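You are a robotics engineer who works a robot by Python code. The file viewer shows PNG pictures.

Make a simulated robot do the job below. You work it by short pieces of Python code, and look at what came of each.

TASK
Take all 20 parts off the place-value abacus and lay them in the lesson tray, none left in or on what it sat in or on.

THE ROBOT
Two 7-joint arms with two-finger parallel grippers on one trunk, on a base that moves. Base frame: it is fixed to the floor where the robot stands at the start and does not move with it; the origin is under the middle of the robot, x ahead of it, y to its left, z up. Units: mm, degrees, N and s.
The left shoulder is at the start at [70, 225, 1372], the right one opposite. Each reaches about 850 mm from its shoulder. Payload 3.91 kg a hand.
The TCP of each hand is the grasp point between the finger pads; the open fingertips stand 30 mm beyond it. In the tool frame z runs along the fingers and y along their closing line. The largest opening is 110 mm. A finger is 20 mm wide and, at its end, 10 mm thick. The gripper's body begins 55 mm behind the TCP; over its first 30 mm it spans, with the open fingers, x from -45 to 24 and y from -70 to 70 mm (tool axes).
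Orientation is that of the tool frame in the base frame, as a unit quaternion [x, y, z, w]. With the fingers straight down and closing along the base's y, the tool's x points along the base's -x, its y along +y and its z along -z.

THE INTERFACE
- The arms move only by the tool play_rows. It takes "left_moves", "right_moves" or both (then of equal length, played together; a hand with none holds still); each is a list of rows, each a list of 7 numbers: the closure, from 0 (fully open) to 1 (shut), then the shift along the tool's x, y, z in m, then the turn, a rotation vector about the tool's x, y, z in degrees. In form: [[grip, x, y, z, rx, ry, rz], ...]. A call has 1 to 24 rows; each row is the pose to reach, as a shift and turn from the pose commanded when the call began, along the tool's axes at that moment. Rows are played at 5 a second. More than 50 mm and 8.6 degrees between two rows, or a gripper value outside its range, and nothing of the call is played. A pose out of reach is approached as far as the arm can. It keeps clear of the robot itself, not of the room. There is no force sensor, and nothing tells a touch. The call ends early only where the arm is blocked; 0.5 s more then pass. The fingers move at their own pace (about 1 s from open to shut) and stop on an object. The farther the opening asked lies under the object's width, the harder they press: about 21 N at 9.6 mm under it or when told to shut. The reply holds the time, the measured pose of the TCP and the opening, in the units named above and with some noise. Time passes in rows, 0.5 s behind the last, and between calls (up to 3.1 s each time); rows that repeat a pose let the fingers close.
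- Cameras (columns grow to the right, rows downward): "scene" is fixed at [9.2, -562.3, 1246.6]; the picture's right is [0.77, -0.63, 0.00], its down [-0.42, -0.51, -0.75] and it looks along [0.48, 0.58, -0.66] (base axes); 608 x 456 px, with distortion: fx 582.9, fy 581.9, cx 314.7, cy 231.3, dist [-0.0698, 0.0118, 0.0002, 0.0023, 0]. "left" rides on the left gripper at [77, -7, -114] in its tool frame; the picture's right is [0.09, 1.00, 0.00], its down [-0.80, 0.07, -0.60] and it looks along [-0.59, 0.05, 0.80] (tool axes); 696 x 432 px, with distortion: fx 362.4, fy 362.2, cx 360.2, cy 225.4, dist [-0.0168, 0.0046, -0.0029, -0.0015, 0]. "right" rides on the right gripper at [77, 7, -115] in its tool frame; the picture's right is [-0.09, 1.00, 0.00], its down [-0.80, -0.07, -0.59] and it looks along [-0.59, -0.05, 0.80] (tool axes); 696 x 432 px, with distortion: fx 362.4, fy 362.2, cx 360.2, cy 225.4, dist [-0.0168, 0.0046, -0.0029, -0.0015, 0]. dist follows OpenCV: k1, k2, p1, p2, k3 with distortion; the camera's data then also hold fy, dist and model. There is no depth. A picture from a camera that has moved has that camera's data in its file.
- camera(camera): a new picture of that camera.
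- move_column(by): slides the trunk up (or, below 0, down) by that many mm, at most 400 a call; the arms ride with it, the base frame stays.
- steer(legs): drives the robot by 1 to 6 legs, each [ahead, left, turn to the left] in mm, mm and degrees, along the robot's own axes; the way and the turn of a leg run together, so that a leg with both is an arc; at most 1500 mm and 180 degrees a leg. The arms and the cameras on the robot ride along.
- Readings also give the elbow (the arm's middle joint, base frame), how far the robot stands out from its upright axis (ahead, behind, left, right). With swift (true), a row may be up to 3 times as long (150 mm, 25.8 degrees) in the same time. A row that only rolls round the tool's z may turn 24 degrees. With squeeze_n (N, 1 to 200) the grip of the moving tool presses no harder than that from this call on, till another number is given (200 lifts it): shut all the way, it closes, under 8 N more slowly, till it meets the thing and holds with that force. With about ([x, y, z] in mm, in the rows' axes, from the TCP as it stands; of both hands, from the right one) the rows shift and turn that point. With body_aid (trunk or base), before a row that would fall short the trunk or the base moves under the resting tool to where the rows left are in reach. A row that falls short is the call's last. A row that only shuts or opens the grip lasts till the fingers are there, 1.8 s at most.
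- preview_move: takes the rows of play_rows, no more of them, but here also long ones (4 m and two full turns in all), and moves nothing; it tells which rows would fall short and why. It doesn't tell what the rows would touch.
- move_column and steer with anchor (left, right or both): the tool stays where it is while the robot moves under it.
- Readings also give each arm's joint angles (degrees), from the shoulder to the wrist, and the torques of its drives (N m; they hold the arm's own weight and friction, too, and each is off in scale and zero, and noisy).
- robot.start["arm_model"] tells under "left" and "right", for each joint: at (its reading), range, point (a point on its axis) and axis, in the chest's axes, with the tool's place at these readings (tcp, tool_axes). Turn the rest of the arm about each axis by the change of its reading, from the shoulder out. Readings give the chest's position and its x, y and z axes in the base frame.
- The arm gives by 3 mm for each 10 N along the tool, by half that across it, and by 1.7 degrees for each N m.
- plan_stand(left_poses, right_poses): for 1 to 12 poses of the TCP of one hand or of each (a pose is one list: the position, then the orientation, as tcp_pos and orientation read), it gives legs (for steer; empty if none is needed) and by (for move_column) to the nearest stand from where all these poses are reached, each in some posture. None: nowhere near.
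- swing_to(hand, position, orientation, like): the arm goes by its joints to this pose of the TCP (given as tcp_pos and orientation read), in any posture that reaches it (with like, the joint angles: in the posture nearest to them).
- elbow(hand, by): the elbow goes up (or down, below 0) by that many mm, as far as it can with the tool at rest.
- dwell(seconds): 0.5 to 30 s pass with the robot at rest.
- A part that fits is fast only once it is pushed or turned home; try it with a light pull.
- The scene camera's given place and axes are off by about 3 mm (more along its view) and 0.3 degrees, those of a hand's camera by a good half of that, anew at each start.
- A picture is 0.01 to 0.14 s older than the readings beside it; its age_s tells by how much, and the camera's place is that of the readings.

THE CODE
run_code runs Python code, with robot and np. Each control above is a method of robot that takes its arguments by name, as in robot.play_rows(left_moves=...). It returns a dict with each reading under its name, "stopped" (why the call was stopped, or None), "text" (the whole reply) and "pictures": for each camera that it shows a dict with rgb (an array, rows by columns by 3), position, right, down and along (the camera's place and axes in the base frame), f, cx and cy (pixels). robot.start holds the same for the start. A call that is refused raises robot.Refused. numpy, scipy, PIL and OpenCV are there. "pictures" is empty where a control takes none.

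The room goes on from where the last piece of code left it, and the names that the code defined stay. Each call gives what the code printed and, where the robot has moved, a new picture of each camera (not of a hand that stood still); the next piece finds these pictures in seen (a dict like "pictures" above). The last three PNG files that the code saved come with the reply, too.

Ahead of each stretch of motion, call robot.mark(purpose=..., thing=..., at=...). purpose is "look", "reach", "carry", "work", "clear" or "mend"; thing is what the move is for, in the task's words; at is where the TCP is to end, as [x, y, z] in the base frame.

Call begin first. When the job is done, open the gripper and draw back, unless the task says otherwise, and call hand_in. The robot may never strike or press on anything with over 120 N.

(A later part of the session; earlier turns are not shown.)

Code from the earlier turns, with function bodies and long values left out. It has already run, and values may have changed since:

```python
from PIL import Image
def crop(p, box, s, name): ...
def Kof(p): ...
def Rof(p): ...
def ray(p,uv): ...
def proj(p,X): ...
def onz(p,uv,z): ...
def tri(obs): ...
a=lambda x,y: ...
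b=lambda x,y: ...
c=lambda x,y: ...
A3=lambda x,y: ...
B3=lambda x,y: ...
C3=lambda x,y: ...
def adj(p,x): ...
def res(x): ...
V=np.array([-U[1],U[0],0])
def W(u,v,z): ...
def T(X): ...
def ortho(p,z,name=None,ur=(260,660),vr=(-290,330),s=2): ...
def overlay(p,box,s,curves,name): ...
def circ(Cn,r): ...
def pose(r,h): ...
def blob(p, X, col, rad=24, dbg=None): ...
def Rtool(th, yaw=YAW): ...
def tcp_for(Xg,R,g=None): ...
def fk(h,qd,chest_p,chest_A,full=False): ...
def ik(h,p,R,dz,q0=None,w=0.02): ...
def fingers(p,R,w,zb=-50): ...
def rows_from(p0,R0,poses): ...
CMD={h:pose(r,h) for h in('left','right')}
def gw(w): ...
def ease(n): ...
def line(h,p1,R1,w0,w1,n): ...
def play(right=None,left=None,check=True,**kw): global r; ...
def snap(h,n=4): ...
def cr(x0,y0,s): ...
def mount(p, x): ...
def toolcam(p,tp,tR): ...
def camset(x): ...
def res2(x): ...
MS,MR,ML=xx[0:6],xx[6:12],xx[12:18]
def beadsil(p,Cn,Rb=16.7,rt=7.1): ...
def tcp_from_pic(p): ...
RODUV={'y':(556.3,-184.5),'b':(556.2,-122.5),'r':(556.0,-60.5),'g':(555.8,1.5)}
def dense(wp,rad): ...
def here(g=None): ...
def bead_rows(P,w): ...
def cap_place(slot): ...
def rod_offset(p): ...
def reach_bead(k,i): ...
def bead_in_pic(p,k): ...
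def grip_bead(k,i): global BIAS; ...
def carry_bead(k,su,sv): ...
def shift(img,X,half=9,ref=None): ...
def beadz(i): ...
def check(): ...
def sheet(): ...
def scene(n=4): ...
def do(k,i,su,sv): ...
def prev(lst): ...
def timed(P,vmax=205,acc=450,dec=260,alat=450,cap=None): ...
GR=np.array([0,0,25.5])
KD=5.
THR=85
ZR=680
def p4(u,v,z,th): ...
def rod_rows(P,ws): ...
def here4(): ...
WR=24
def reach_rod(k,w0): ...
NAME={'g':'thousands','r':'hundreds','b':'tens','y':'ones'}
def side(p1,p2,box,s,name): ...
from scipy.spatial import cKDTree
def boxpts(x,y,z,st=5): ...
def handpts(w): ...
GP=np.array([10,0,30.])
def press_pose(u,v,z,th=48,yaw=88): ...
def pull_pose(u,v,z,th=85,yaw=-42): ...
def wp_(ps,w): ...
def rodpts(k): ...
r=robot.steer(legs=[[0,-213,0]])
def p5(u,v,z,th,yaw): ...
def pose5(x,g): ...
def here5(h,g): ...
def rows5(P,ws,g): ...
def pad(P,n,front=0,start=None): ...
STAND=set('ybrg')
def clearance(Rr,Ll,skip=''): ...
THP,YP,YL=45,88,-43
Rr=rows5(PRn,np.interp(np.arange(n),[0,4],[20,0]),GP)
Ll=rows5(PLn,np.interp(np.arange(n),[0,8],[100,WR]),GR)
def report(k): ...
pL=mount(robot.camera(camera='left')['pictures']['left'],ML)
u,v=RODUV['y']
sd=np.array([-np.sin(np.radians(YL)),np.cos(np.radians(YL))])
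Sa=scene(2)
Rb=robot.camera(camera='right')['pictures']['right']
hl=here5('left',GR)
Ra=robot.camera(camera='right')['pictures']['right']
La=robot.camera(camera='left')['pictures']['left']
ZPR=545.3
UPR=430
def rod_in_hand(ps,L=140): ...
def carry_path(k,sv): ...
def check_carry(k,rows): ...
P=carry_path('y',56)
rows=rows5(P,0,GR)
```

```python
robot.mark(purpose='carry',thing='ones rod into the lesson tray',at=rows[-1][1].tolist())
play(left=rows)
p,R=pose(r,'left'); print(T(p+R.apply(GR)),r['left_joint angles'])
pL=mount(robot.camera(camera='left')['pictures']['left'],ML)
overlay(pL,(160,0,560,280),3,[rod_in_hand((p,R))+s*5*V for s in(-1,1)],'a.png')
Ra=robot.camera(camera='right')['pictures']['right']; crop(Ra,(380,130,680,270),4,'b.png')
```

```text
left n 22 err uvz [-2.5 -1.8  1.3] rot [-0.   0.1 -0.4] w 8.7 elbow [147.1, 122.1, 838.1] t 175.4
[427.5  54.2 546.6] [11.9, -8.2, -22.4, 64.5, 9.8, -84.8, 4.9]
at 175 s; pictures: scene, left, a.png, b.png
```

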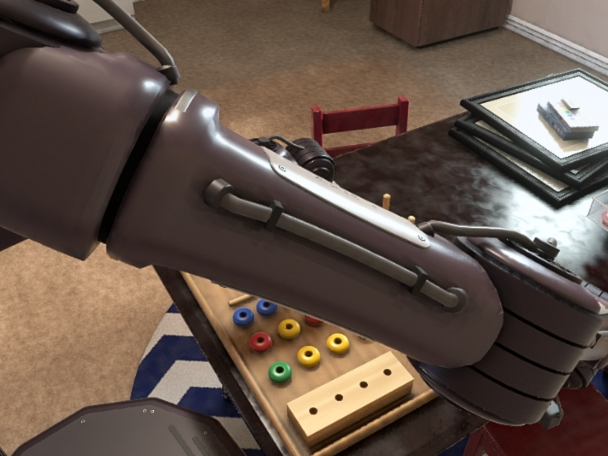

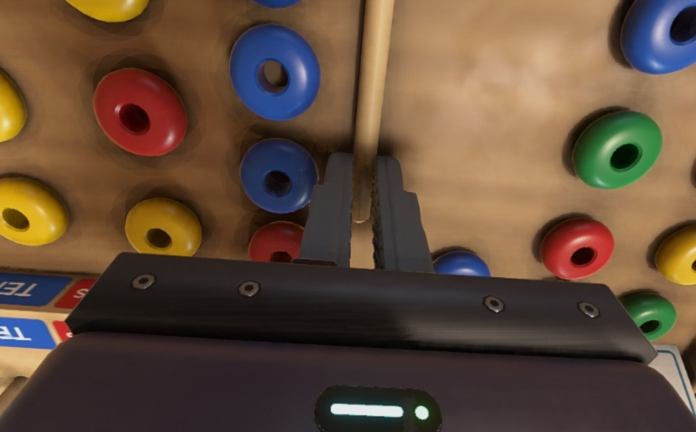

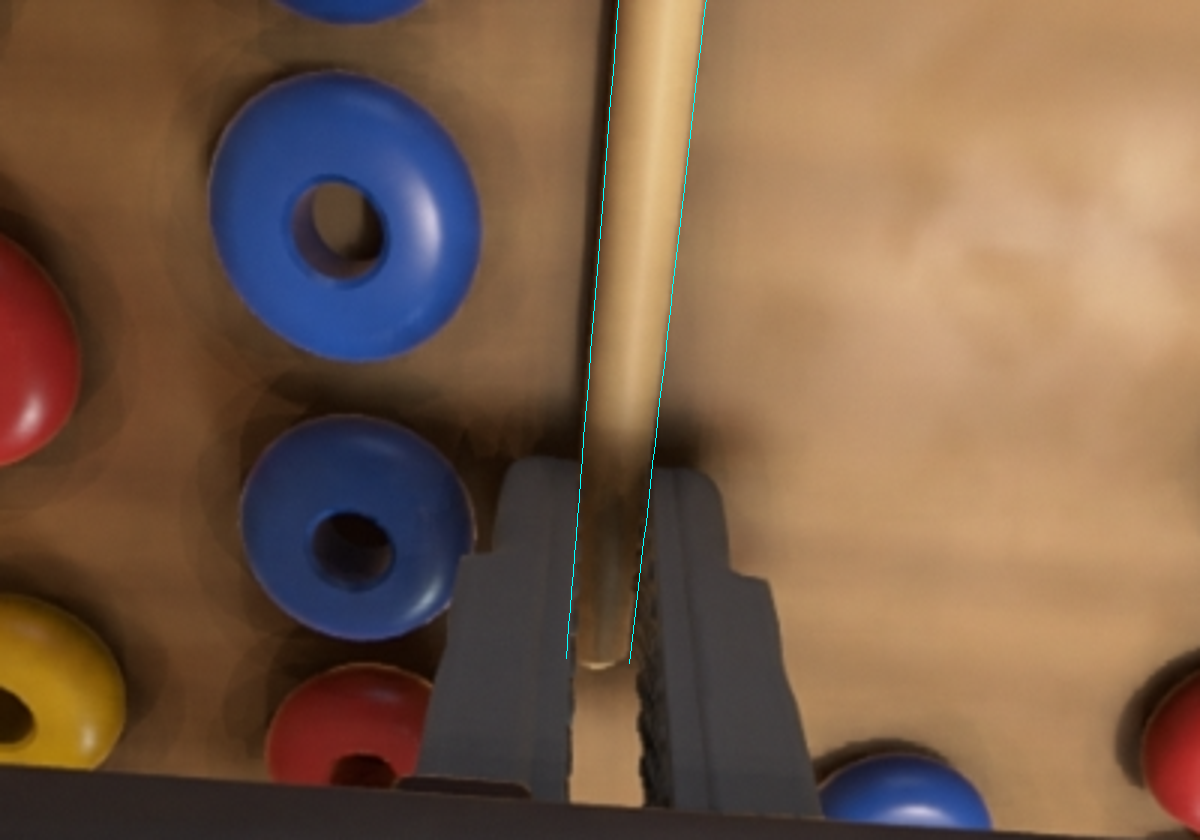

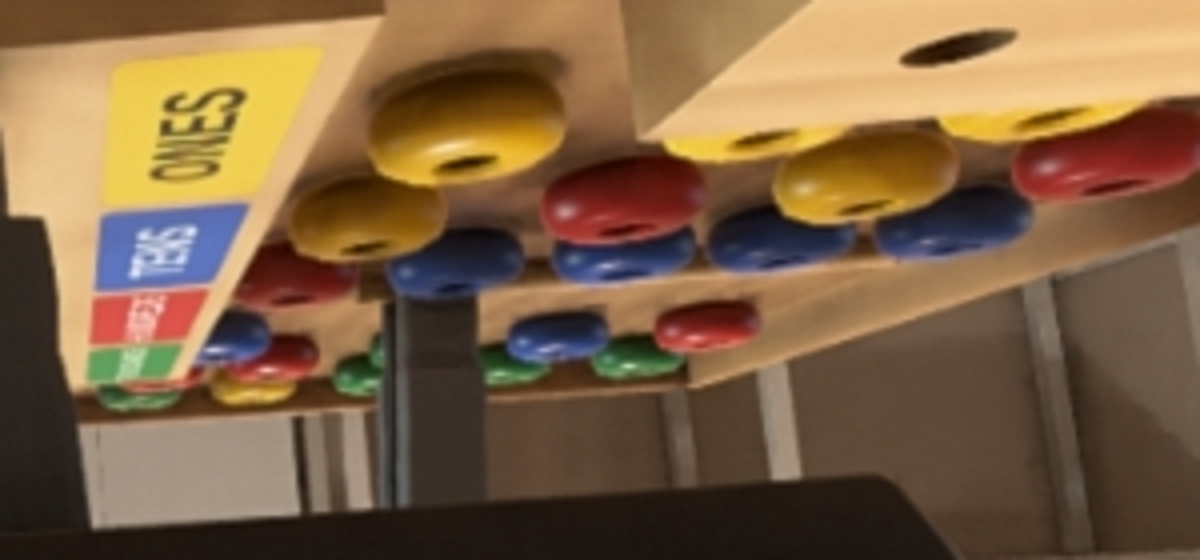

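```python
WRR=14
hl=here5('left',GR)+[0,.6,-1.1,0,0]
robot.mark(purpose='clear',thing='ones rod',at=pose5(hl,GR)[0].tolist())
play(left=rows5([hl,hl],[0,WRR],GR),check=False)
pL2=robot.camera(camera='left')['pictures']['left']; crop(pL2,(160,0,560,280),2.5,'a.png')
ZPRESS=564.2; PB=np.array([2.5,-1.5])
def both_reach(k):
    hr=here5('right',GP); hl=here5('left',GR); u,v=RODUV[k]
    tr=p5(u-3-PB[0],v-31-PB[1],ZPRESS,THP,YP)
    a_=hr.copy(); a_[2]=582; b_=tr.copy(); b_[2]=582
    PR=timed(dense([hr,a_,b_,tr],[(8,16),(16,8)]),vmax=70,acc=150,dec=120,cap=lambda p:12+2.5*np.linalg.norm(p-tr))
    tl=p5(u+.9,v+.4,ZR,THR,YL); dl=np.array([np.cos(np.radians(YL)),np.sin(np.radians(YL)),0,0,0])
    PL=timed(dense([hl,hl+[0,0,50,0,0],tl-52*dl,tl],[(28,60),(55,28)]),cap=lambda p:40+2.8*np.linalg.norm(p-tl))
    n=max(len(PL),len(PR)); PRn=pad(PR,n,max(0,n-len(PR)-2),hr); PLn=pad(PL,n)
    Rr=rows5(PRn,0,GP); Ll=rows5(PLn,np.interp(np.arange(n),[0,3,7],[WRR,WRR,WR]),GR)
    c_=clearance(Rr,Ll,k); print(n,len(PR),c_); assert c_['hands']>22 and c_['R-rods']>4 and c_['L-rods']>6
    robot.mark(purpose='reach',thing=NAME[k]+' rod, with the other hand holding the abacus base down',at=Ll[-1][1].tolist())
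    play(right=Rr,left=Ll); report(k)
both_reach('b')
```

```text
left n 2 err uvz [-0.7 -1.3  0.8] rot [-0.1  0.1  0.1] w 13.9 elbow [147.8, 120.0, 837.7] t 176.3
19 10 {'hands': 33, 'R-rods': 11, 'L-rods': 12, 'Llow': 548}
right n 19 err uvz [ 2.9 -2.1  6. ] rot [ 0.9 -0.7 -0.5] w 0.1 elbow [274.5, -435.7, 961.5] t 180.6
left n 19 err uvz [-0.6  0.  -0.1] rot [-0.1  0.2  0.2] w 24.0 elbow [155.7, 159.5, 837.1] t 180.6
  off rod [ 0.4  0.5 -0.1] L joints [13.5, 0.4, -38.2, 58.0, -15.7, 17.1, 4.0] [10.84, -5.8, 0.95, 9.28, 0.15, 0.93, -0.08]
  press tip [ 552.7 -153.8  570.5] R joints [51.5, 35.2, -90.7, 47.3, -34.0, 35.1, 26.3] [9.09, 2.64, 1.17, -0.18, -0.44, -1.18, 0.03]
at 181 s; pictures: scene, right, left, a.png
```

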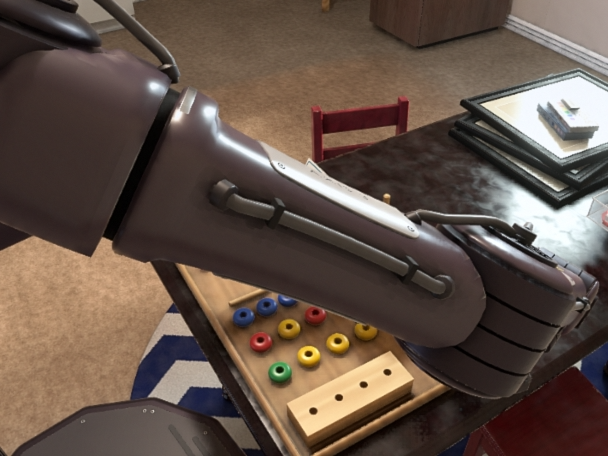

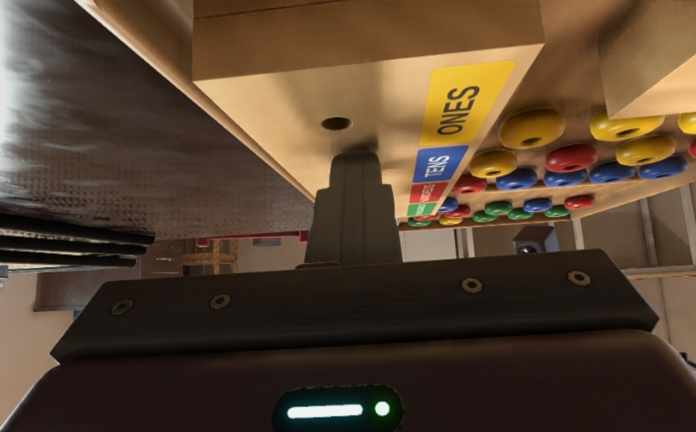

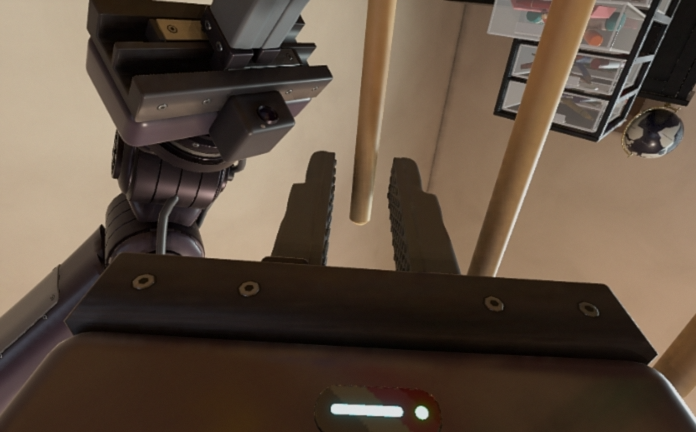

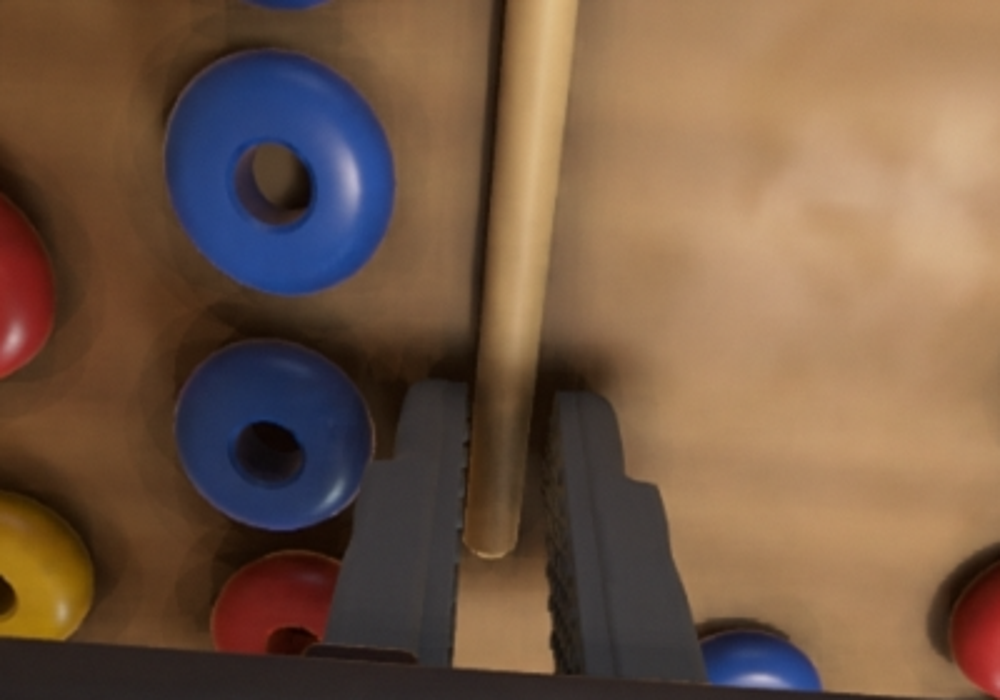

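```python
Sn=scene(2); print('rod end',T(onz(Sn,(230,303),544)),T(onz(Sn,(262,290),544))); crop(Sn,(180,250,340,340),5,'b.png')
def pull(k):
    hl=here5('left',GR); p0=robot.camera(camera='left')['pictures']['left']
    play(left=rows5([hl],0,GR),check=False); assert 7.5<r['left_gripper_width']<10.5
    rows=rows5([hl+[0,0,d,0,0] for d in(2,5,8,12,18,27,37,43,45)],0,GR)
    robot.mark(purpose='work',thing=NAME[k]+' rod: pull it out of the held base',at=rows[-1][1].tolist())
    play(left=rows); report(k); STAND.discard(k)
    p1=robot.camera(camera='left')['pictures']['left']; p2=robot.camera(camera='right')['pictures']['right']
    im=Image.fromarray(np.hstack([p0['rgb'][:280,280:460],p1['rgb'][:280,280:460],p2['rgb'][:280,160:600]])); im.resize((im.width*3//2,im.height*3//2),Image.BICUBIC).save('a.png')
pull('b')
```

```text
rod end [302.3  56.1 544. ] [359.8  55.7 544. ]
left n 1 err uvz [-0.2  0.3  0.3] rot [-0.  -0.1  0.2] w 8.6 elbow [155.7, 159.5, 837.1] t 181.6
left n 9 err uvz [ 0.1 -0.1 -1.4] rot [-0.  -0.  -0.2] w 8.6 elbow [146.9, 169.8, 831.3] t 184.5
  off rod [ 1.   0.3 43.6] L joints [11.3, 2.7, -37.1, 69.4, -16.6, 9.1, 6.2] [10.77, -4.29, 1.55, 9.58, 0.07, 1.13, -0.02]
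  press tip [ 552.6 -153.8  570.5] R joints [51.4, 35.2, -90.7, 47.3, -34.0, 35.1, 26.3] [9.31, 2.68, 1.13, -0.38, -0.45, -1.21, 0.03]
at 184 s; pictures: scene, left, b.png, a.png
```

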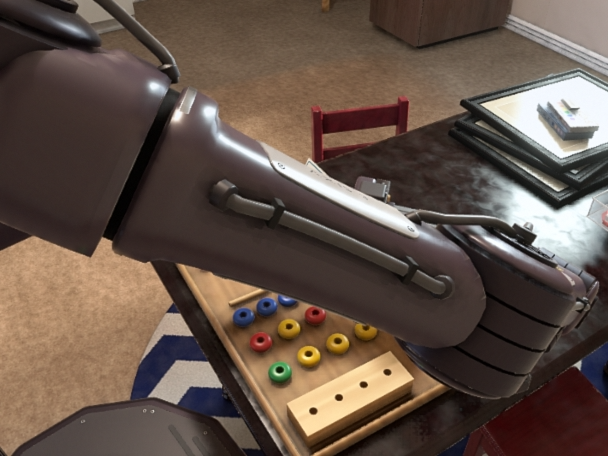

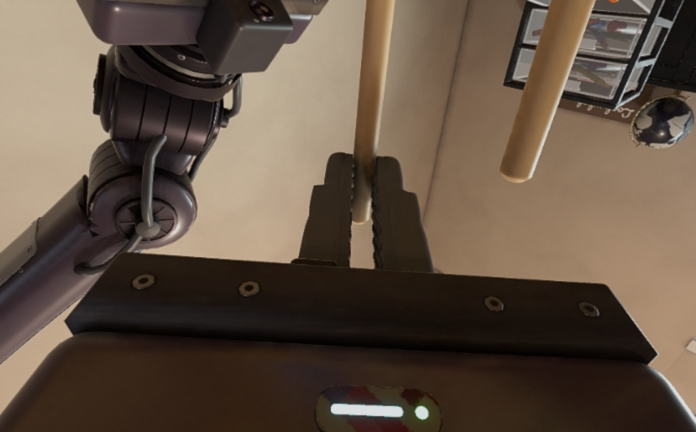

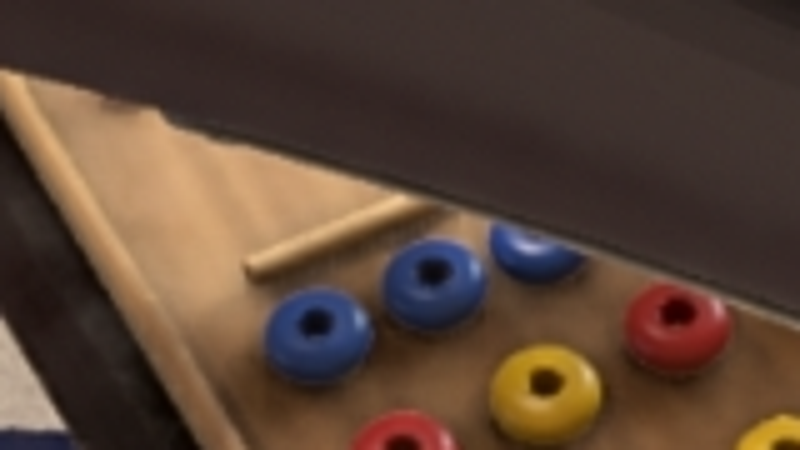

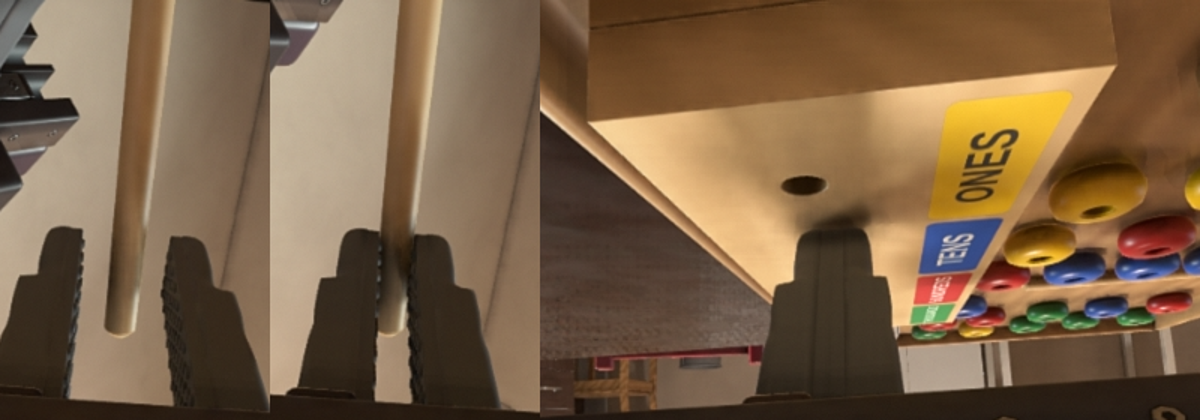

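```python
ZPR=544.3
def carry_rod(k,sv):
    hl=here5('left',GR); dl=np.array([np.cos(hl[4]/KD*np.pi/180),np.sin(hl[4]/KD*np.pi/180),0,0,0])
    back=hl-62*dl+[0,0,3,-7*KD,0]; slot=p5(UPR+1,sv+1.2,ZPR,THR-90,0)
    P=timed(dense([hl,back,slot+[0,0,48,0,0],slot],[(30,50),(60,26)]),cap=lambda p:22+3.0*np.linalg.norm(p-slot),alat=380)
    rows=rows5(P,0,GR); low=min(rod_in_hand(x[1:],128)[-1,2] for x in rows[:-4]); c_=clearance([(1,*CMD['right'])]*len(rows),rows); print(len(rows),round(low),c_)
    assert low>565 and c_['L-rods']>6 and c_['hands']>22
    robot.mark(purpose='carry',thing=NAME[k]+' rod into the lesson tray',at=rows[-1][1].tolist())
    play(left=rows); p,R=pose(r,'left'); print('  at',T(p+R.apply(GR)))
    p0=robot.camera(camera='left')['pictures']['left']; assert 7.5<r['left_gripper_width']<10.5 and abs(T(p+R.apply(GR))[2]-545)<3
    robot.mark(purpose='clear',thing=NAME[k]+' rod',at=rows[-1][1].tolist())
    play(left=rows5([slot],WRR,GR),check=False)
    p1=robot.camera(camera='left')['pictures']['left']; side(p0,p1,(200,0,520,280),2,'b.png')
carry_rod('b',80.5)
both_reach('r')
```

```text
20 576 {'hands': 69, 'R-rods': 73, 'L-rods': 16, 'Llow': 539}
left n 20 err uvz [-0.8  0.7  2.5] rot [-0.3  0.1 -0. ] w 8.6 elbow [149.7, 135.7, 832.4] t 188.8
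  at [430.2  82.3 546.8]
left n 1 err uvz [-0.6 -1.6  1. ] rot [-0.2 -0.  -0.1] w 13.9 elbow [149.7, 135.7, 832.4] t 189.6
19 10 {'hands': 33, 'R-rods': 11, 'L-rods': 12, 'Llow': 548}
right n 19 err uvz [ 5.8 -3.1  5.3] rot [ 0.8 -0.7 -0.7] w 0.1 elbow [284.5, -410.3, 953.9] t 193.7
left n 19 err uvz [-1.3 -0.2 -1.2] rot [0.  0.  0.1] w 24.3 elbow [147.1, 191.5, 832.4] t 193.7
  off rod [-0.4  0.2 -1.2] L joints [11.8, 6.0, -32.3, 61.8, -22.7, 17.8, 3.8] [10.56, -2.91, 1.58, 9.32, 0.13, 0.95, -0.07]
  press tip [555.9 -92.8 569.7] R joints [51.3, 29.1, -88.9, 46.3, -34.0, 30.3, 28.5] [9.12, 2.3, 1.03, -0.48, -0.52, -1.35, -0.01]
at 194 s; pictures: scene, right, left, b.png
```

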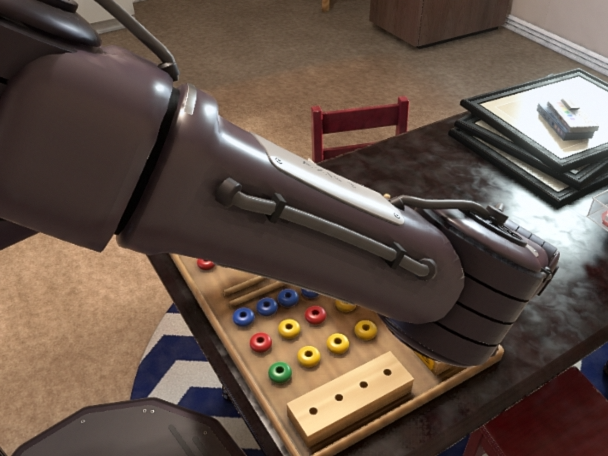

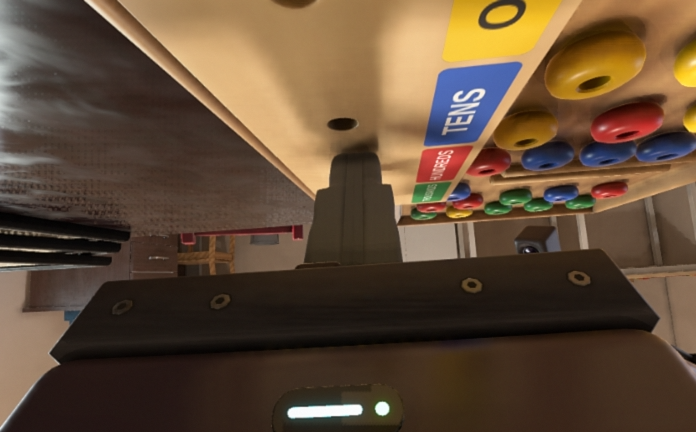

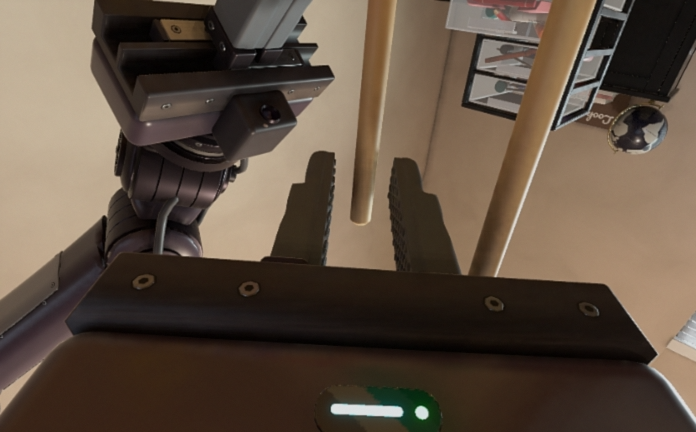

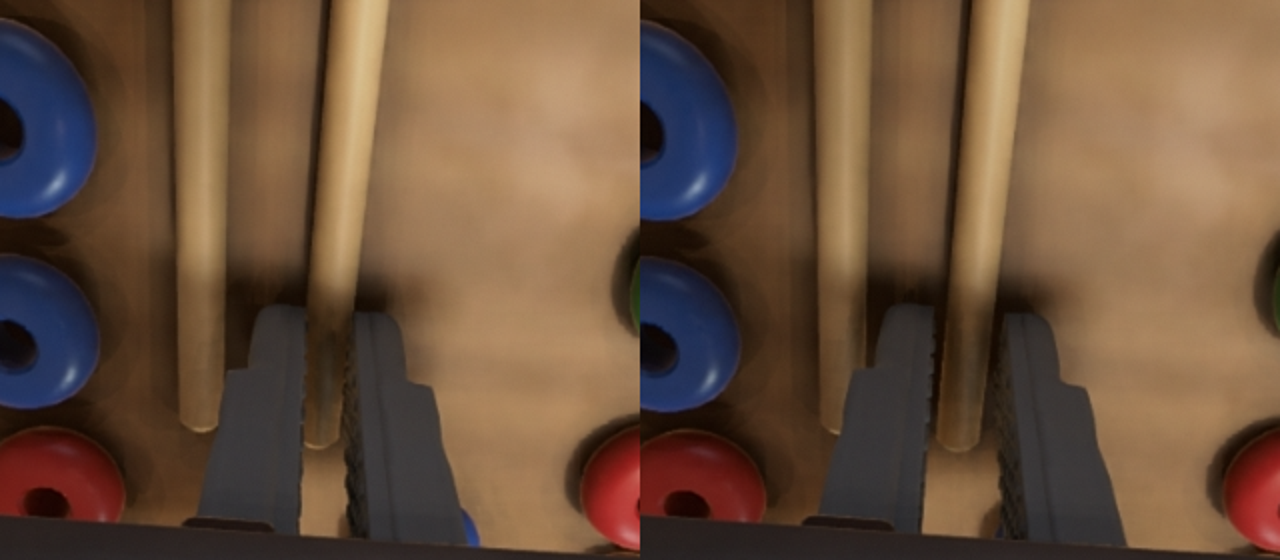

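```python
ZPR=545.2
pull('r'); carry_rod('r',105); PB=np.array([4,-2.]); both_reach('g')
```

```text
left n 1 err uvz [-0.5 -0.7 -0. ] rot [ 0.1 -0.   0.4] w 8.9 elbow [145.8, 190.8, 830.8] t 194.7
left n 9 err uvz [-0.7 -1.5 -1.4] rot [0.1 0.1 0.2] w 8.9 elbow [132.4, 201.1, 830.8] t 196.7
  off rod [ 0.3 -1.  43.5] L joints [9.4, 7.9, -30.7, 72.9, -23.3, 10.3, 6.7] [11.21, -3.45, 1.48, 9.07, 0.22, 1.09, -0.04]
  press tip [556.  -93.  569.7] R joints [51.3, 29.1, -88.9, 46.3, -34.0, 30.3, 28.5] [9.7, 2.14, 0.68, -0.18, -0.63, -1.27, 0.04]
20 577 {'hands': 69, 'R-rods': 73, 'L-rods': 28, 'Llow': 540}
left n 20 err uvz [-0.8 -0.3  0.7] rot [ 0.1 -0.1  0.1] w 8.9 elbow [151.7, 148.5, 836.0] t 201.1
  at [430.2 105.9 545.9]
left n 1 err uvz [-0.6  0.4  0.7] rot [ 0.2 -0.2 -0. ] w 13.5 elbow [148.4, 149.0, 832.8] t 201.9
19 10 {'hands': 33, 'R-rods': 10, 'L-rods': 1000000000, 'Llow': 548}
right n 19 err uvz [ 5.8 -4.3  6.7] rot [ 0.5 -0.3 -0.8] w 0.1 elbow [296.4, -375.5, 946.6] t 206.2
left n 19 err uvz [ 1.  -0.5 -0.3] rot [ 0.1  0.2 -0. ] w 23.8 elbow [149.1, 224.2, 840.1] t 206.2
  off rod [ 1.9 -0.1 -0.4] L joints [12.2, 12.1, -29.1, 62.9, -27.7, 20.6, 6.1] [10.93, -0.44, 2.31, 8.92, 0.15, 0.94, -0.03]
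  press tip [554.6 -31.5 571.1] R joints [51.3, 22.0, -87.5, 44.1, -33.9, 25.4, 30.7] [10.77, 1.44, 1.55, -0.72, -0.4, -1.3, 0.04]
at 206 s; pictures: scene, right, left, a.png, b.png
```

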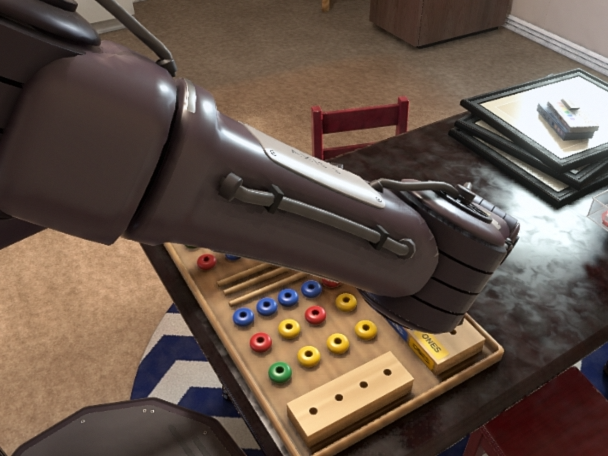

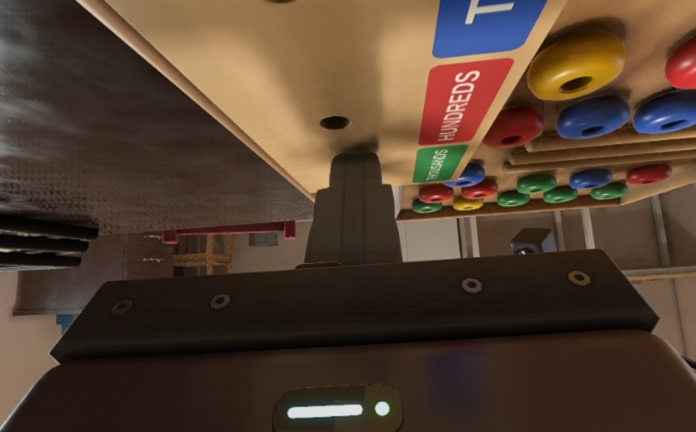

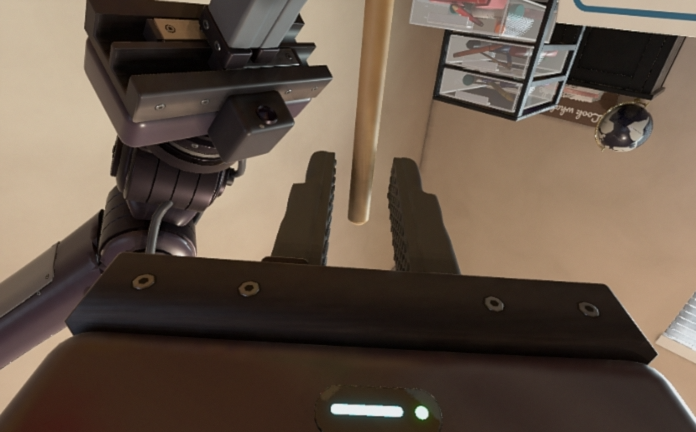

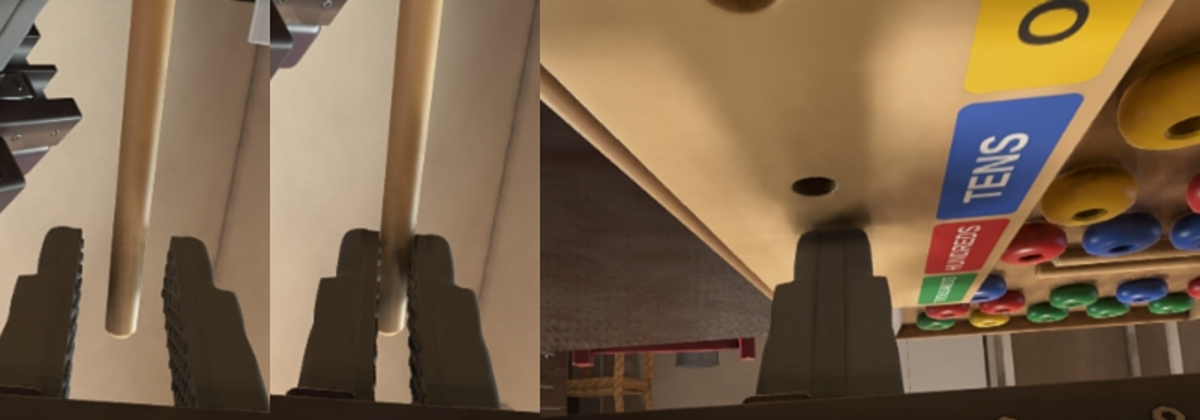

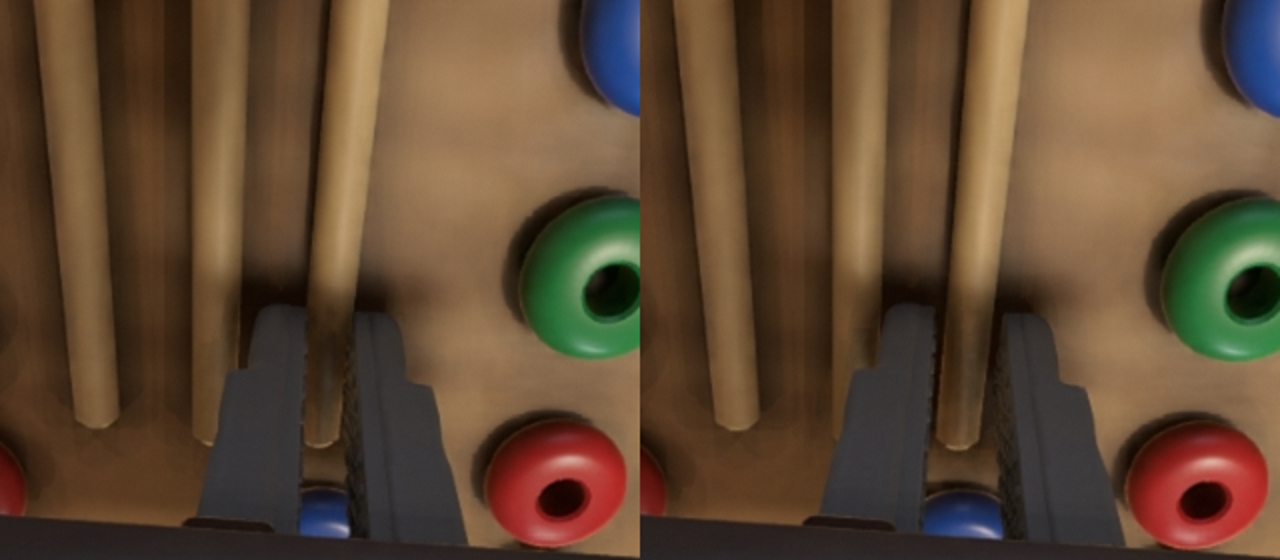

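```python
Sn=scene(3); ortho(Sn,545,'c.png',ur=(260,480),vr=(-20,200),s=4)
pull('g')
```

```text
left n 1 err uvz [0.3 1.2 0.2] rot [ 0.1  0.2 -0.2] w 8.6 elbow [147.9, 224.2, 838.8] t 206.9
left n 9 err uvz [ 0.1  0.1 -0.1] rot [ 0.2  0.1 -0.1] w 9.0 elbow [130.1, 234.6, 837.0] t 209.0
  off rod [ 1.   0.5 44.8] L joints [9.3, 14.2, -26.7, 74.4, -28.3, 13.5, 9.9] [11.03, -0.04, 2.45, 8.89, 0.19, 1.03, -0.05]
  press tip [554.9 -32.9 569.6] R joints [51.3, 22.1, -87.5, 44.1, -33.7, 25.2, 30.7] [10.04, 0.96, 1.19, 0.01, -0.73, -1.1, 0.04]
at 209 s; pictures: scene, left, c.png, a.png
```

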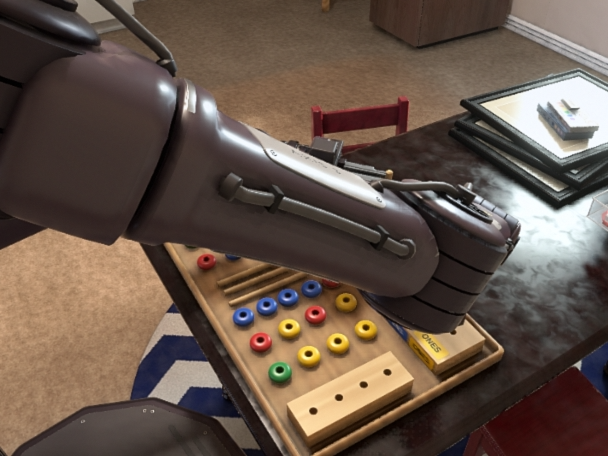

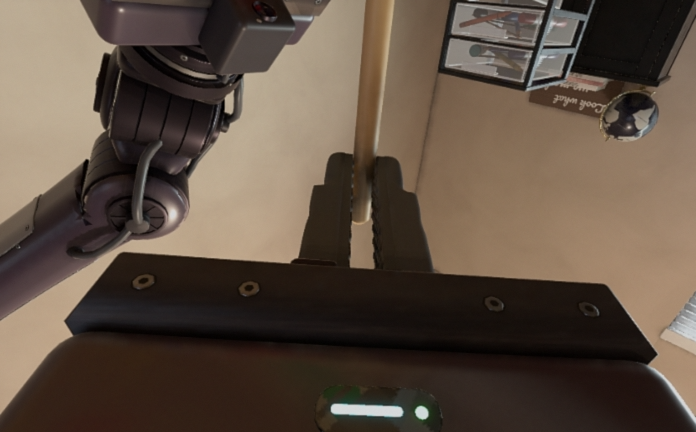

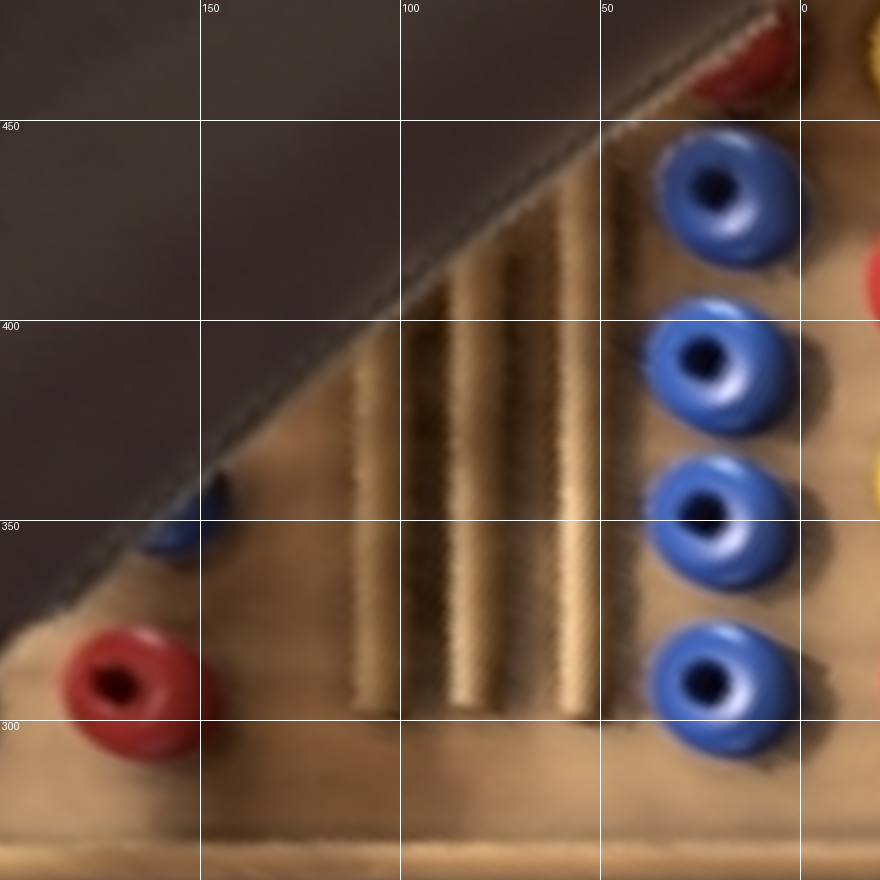

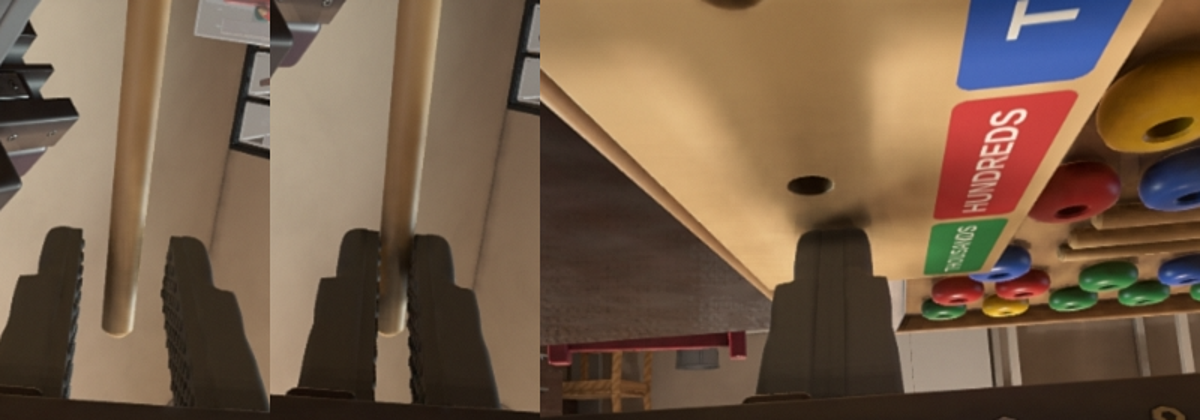

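```python
carry_rod('g',130)
```

```text
20 577 {'hands': 69, 'R-rods': 1000000000, 'L-rods': 1000000000, 'Llow': 540}
left n 20 err uvz [0.8 1.1 0.9] rot [ 0.1 -0.2 -0.1] w 9.0 elbow [159.0, 165.5, 835.7] t 213.4
  at [431.8 132.3 546.1]
left n 1 err uvz [ 0.1 -0.8 -0.3] rot [ 0.2 -0.3 -0.1] w 13.5 elbow [159.0, 165.5, 835.7] t 214.2
at 214 s; pictures: scene, left, b.png
```

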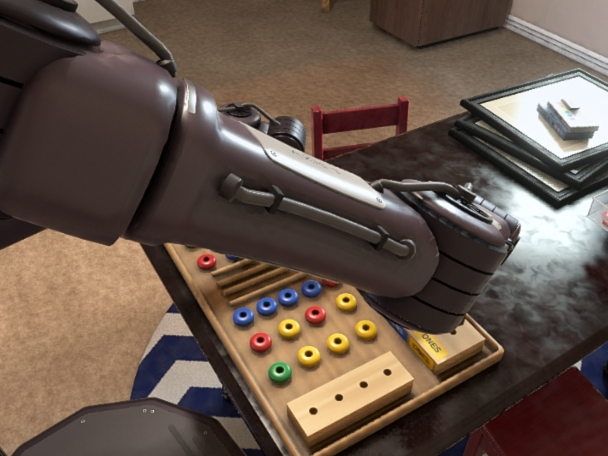

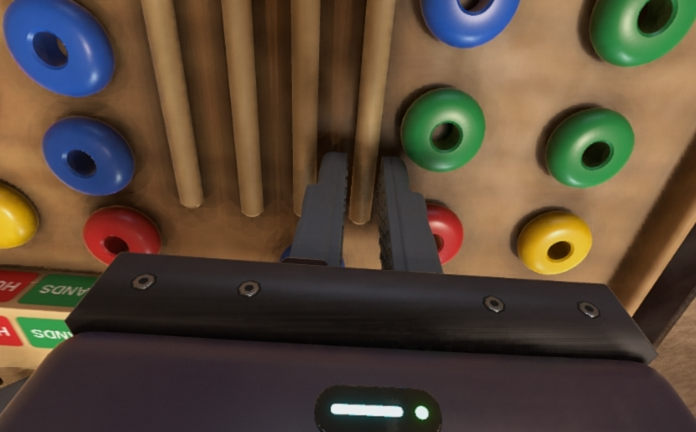

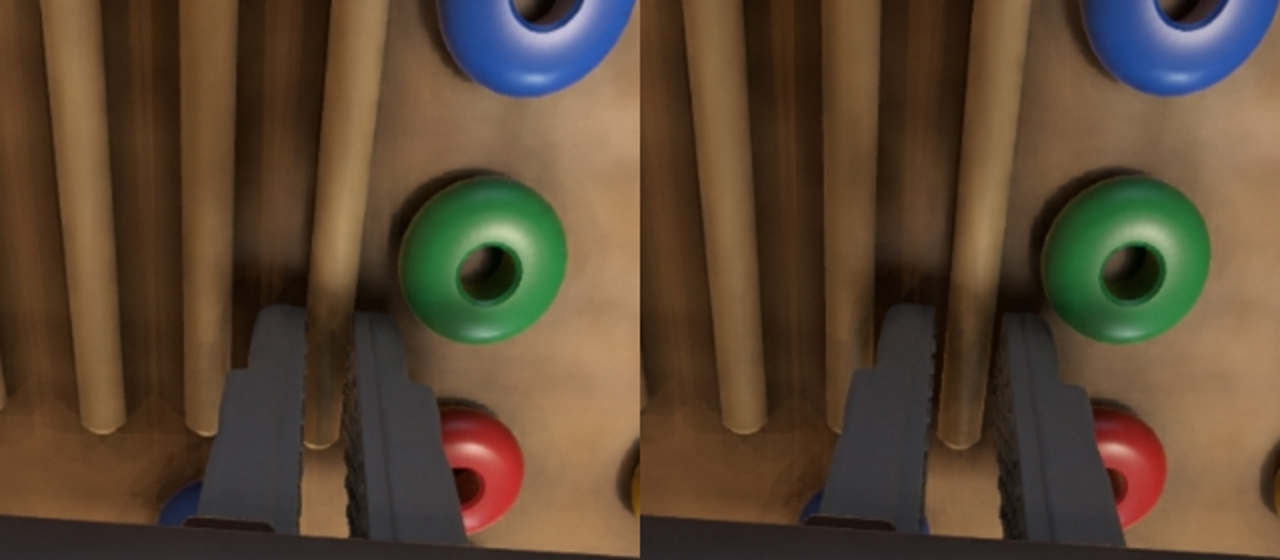

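```python
hr=here5('right',GP); hl=here5('left',GR)
PR=timed(dense([hr,hr+[0,0,60,0,0],p5(400,-290,720,50,30)],[(38,60)]),cap=lambda p:25+4*np.linalg.norm(p-hr))
PL=timed(dense([hl,hl+[0,0,80,0,0],p5(365,175,790,5,-15)],[(45,60)]),vmax=130,cap=lambda p:40+4*np.linalg.norm(p-hl))
n=max(len(PR),len(PL)); PRn,PLn=pad(PR,n),pad(PL,n)
i0=int(np.argmax(PLn[:,2]>600))+1
Rr=rows5(PRn,np.interp(np.arange(n),[0,5,11],[0,0,110]),GP); Ll=rows5(PLn,np.interp(np.arange(n),[0,i0,i0+6],[WRR,WRR,110]),GR)
print(n,i0,clearance(Rr,Ll))
robot.mark(purpose='clear',thing='abacus base and lesson tray',at=Ll[-1][1].tolist())
play(right=Rr,left=Ll); print(r['right_joint angles'],r['left_joint angles'])
Sn=scene(3); crop(Sn,(120,140,520,456),3,'a.png'); ortho(Sn,547,'b.png')
```

```text
16 3 {'hands': 102, 'R-rods': 1000000000, 'L-rods': 1000000000, 'Llow': 548}
Traceback (most recent call last):
  File "code44", line 10, in <module>
    play(right=Rr,left=Ll); print(r['right_joint angles'],r['left_joint angles'])
    ~~~~^^^^^^^^^^^^^^^^^^
  File "code12", line 19, in play
    if 'every row is in reach' not in t: raise RuntimeError(t)
                                         ^^^^^^^^^^^^^^^^^^^^^
RuntimeError: left hand would fall short: row 5, 6, 7, 8, 9, 10, 11, 12, 13, 14, 15, 16 (row 5: the arm would meet the robot's body; short by 11.0 mm and 1.0 degrees; another posture of the arm reaches the last pose; with body_aid the robot looks for a place from which the rows are in reach)
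at 214 s; pictures: scene
```

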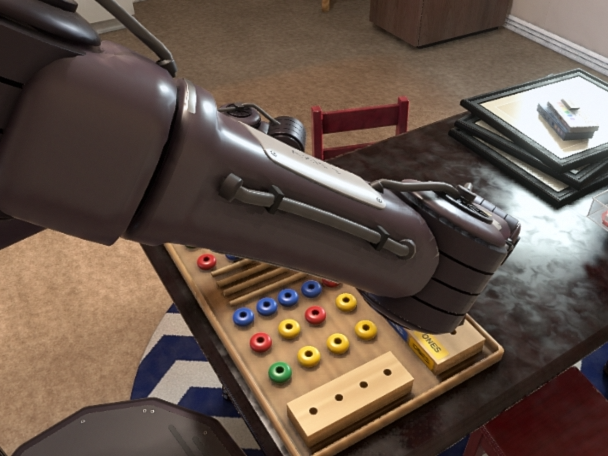

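```python
PL=timed(dense([hl,hl+[0,0,50,0,0],p5(385,175,750,38,-35)],[(28,60)]),vmax=170,cap=lambda p:40+4*np.linalg.norm(p-hl))
n=max(len(PR),len(PL)); PRn,PLn=pad(PR,n),pad(PL,n)
i0=int(np.argmax(PLn[:,2]>600))+1
Rr=rows5(PRn,np.interp(np.arange(n),[0,5,11],[0,0,110]),GP); Ll=rows5(PLn,np.interp(np.arange(n),[0,i0,i0+6],[WRR,WRR,110]),GR)
print(n,i0,clearance(Rr,Ll))
robot.mark(purpose='clear',thing='abacus base and lesson tray',at=Ll[-1][1].tolist())
play(right=Rr,left=Ll); print(r['right_joint angles'],r['left_joint angles'])
Sn=scene(3); crop(Sn,(120,140,520,456),3,'a.png'); ortho(Sn,547,'b.png')
```

```text
16 4 {'hands': 102, 'R-rods': 1000000000, 'L-rods': 1000000000, 'Llow': 548}
Traceback (most recent call last):
  File "code45", line 8, in <module>
    play(right=Rr,left=Ll); print(r['right_joint angles'],r['left_joint angles'])
    ~~~~^^^^^^^^^^^^^^^^^^
  File "code12", line 19, in play
    if 'every row is in reach' not in t: raise RuntimeError(t)
                                         ^^^^^^^^^^^^^^^^^^^^^
RuntimeError: left hand would fall short: row 10, 11, 12, 13, 14, 15, 16 (row 10: the arm would meet the robot's body; short by 17.0 mm and 6.0 degrees; another posture of the arm reaches the last pose; with body_aid the robot looks for a place from which the rows are in reach)
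at 214 s; pictures: scene
```

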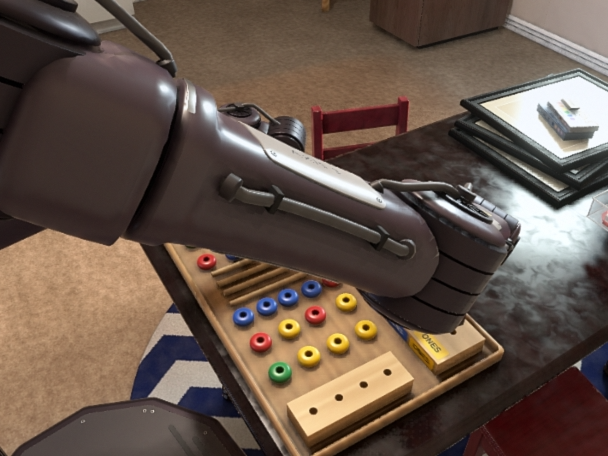

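```python
print(r['left_joint angles'])
def clear_rows(end):
    PL=timed(dense([hl,hl+[0,0,50,0,0],p5(*end)],[(28,60)]),vmax=190,cap=lambda p:40+4*np.linalg.norm(p-hl))
    n=max(len(PR),len(PL)); PRn,PLn=pad(PR,n),pad(PL,n); i0=int(np.argmax(PLn[:,2]>600))+1
    return rows5(PRn,np.interp(np.arange(n),[0,5,11],[0,0,110]),GP),rows5(PLn,np.interp(np.arange(n),[0,i0,i0+6],[WRR,WRR,110]),GR)
for end in[(430,175,700,45,-20),(420,200,700,50,-30),(400,220,700,50,-30),(440,160,720,55,-30),(430,180,690,35,0),(400,175,700,60,-35)]:
    Rr,Ll=clear_rows(end); print(end,len(Ll),robot.preview_move(right_moves=rows_from(*CMD['right'],Rr),left_moves=rows_from(*CMD['left'],Ll))['text'][:150])
```

```text
[13.9, -0.1, -12.3, 64.6, -31.3, -83.5, 33.9]
(430, 175, 700, 45, -20) 16 every row is in reach
(420, 200, 700, 50, -30) 16 every row is in reach
(400, 220, 700, 50, -30) 16 every row is in reach
(440, 160, 720, 55, -30) 16 every row is in reach
(430, 180, 690, 35, 0) 16 every row is in reach
(400, 175, 700, 60, -35) 16 every row is in reach
at 214 s; pictures: scene
```

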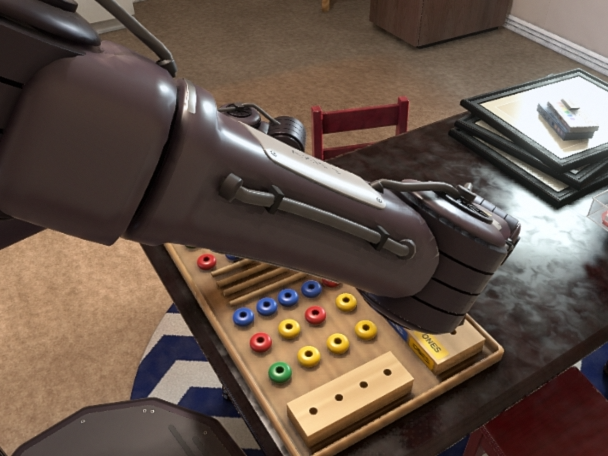

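```python
Rr,Ll=clear_rows((400,220,700,50,-30)); print(clearance(Rr,Ll))
robot.mark(purpose='clear',thing='abacus base and lesson tray',at=Ll[-1][1].tolist())
play(right=Rr,left=Ll)
Sn=scene(3); crop(Sn,(120,140,520,456),3,'a.png'); ortho(Sn,547,'b.png')
```

```text
{'hands': 102, 'R-rods': 1000000000, 'L-rods': 1000000000, 'Llow': 548}
right n 16 err uvz [-0.4 -3.9  1.6] rot [-0.2  0.1 -0.2] w 110.0 elbow [73.2, -581.7, 1131.8] t 217.9
left n 16 err uvz [ 1.7 -1.8 -1.3] rot [ 0.2  0.2 -0.1] w 109.7 elbow [-0.6, 239.3, 839.8] t 217.9
at 218 s; pictures: scene, right, left, a.png, b.png
```

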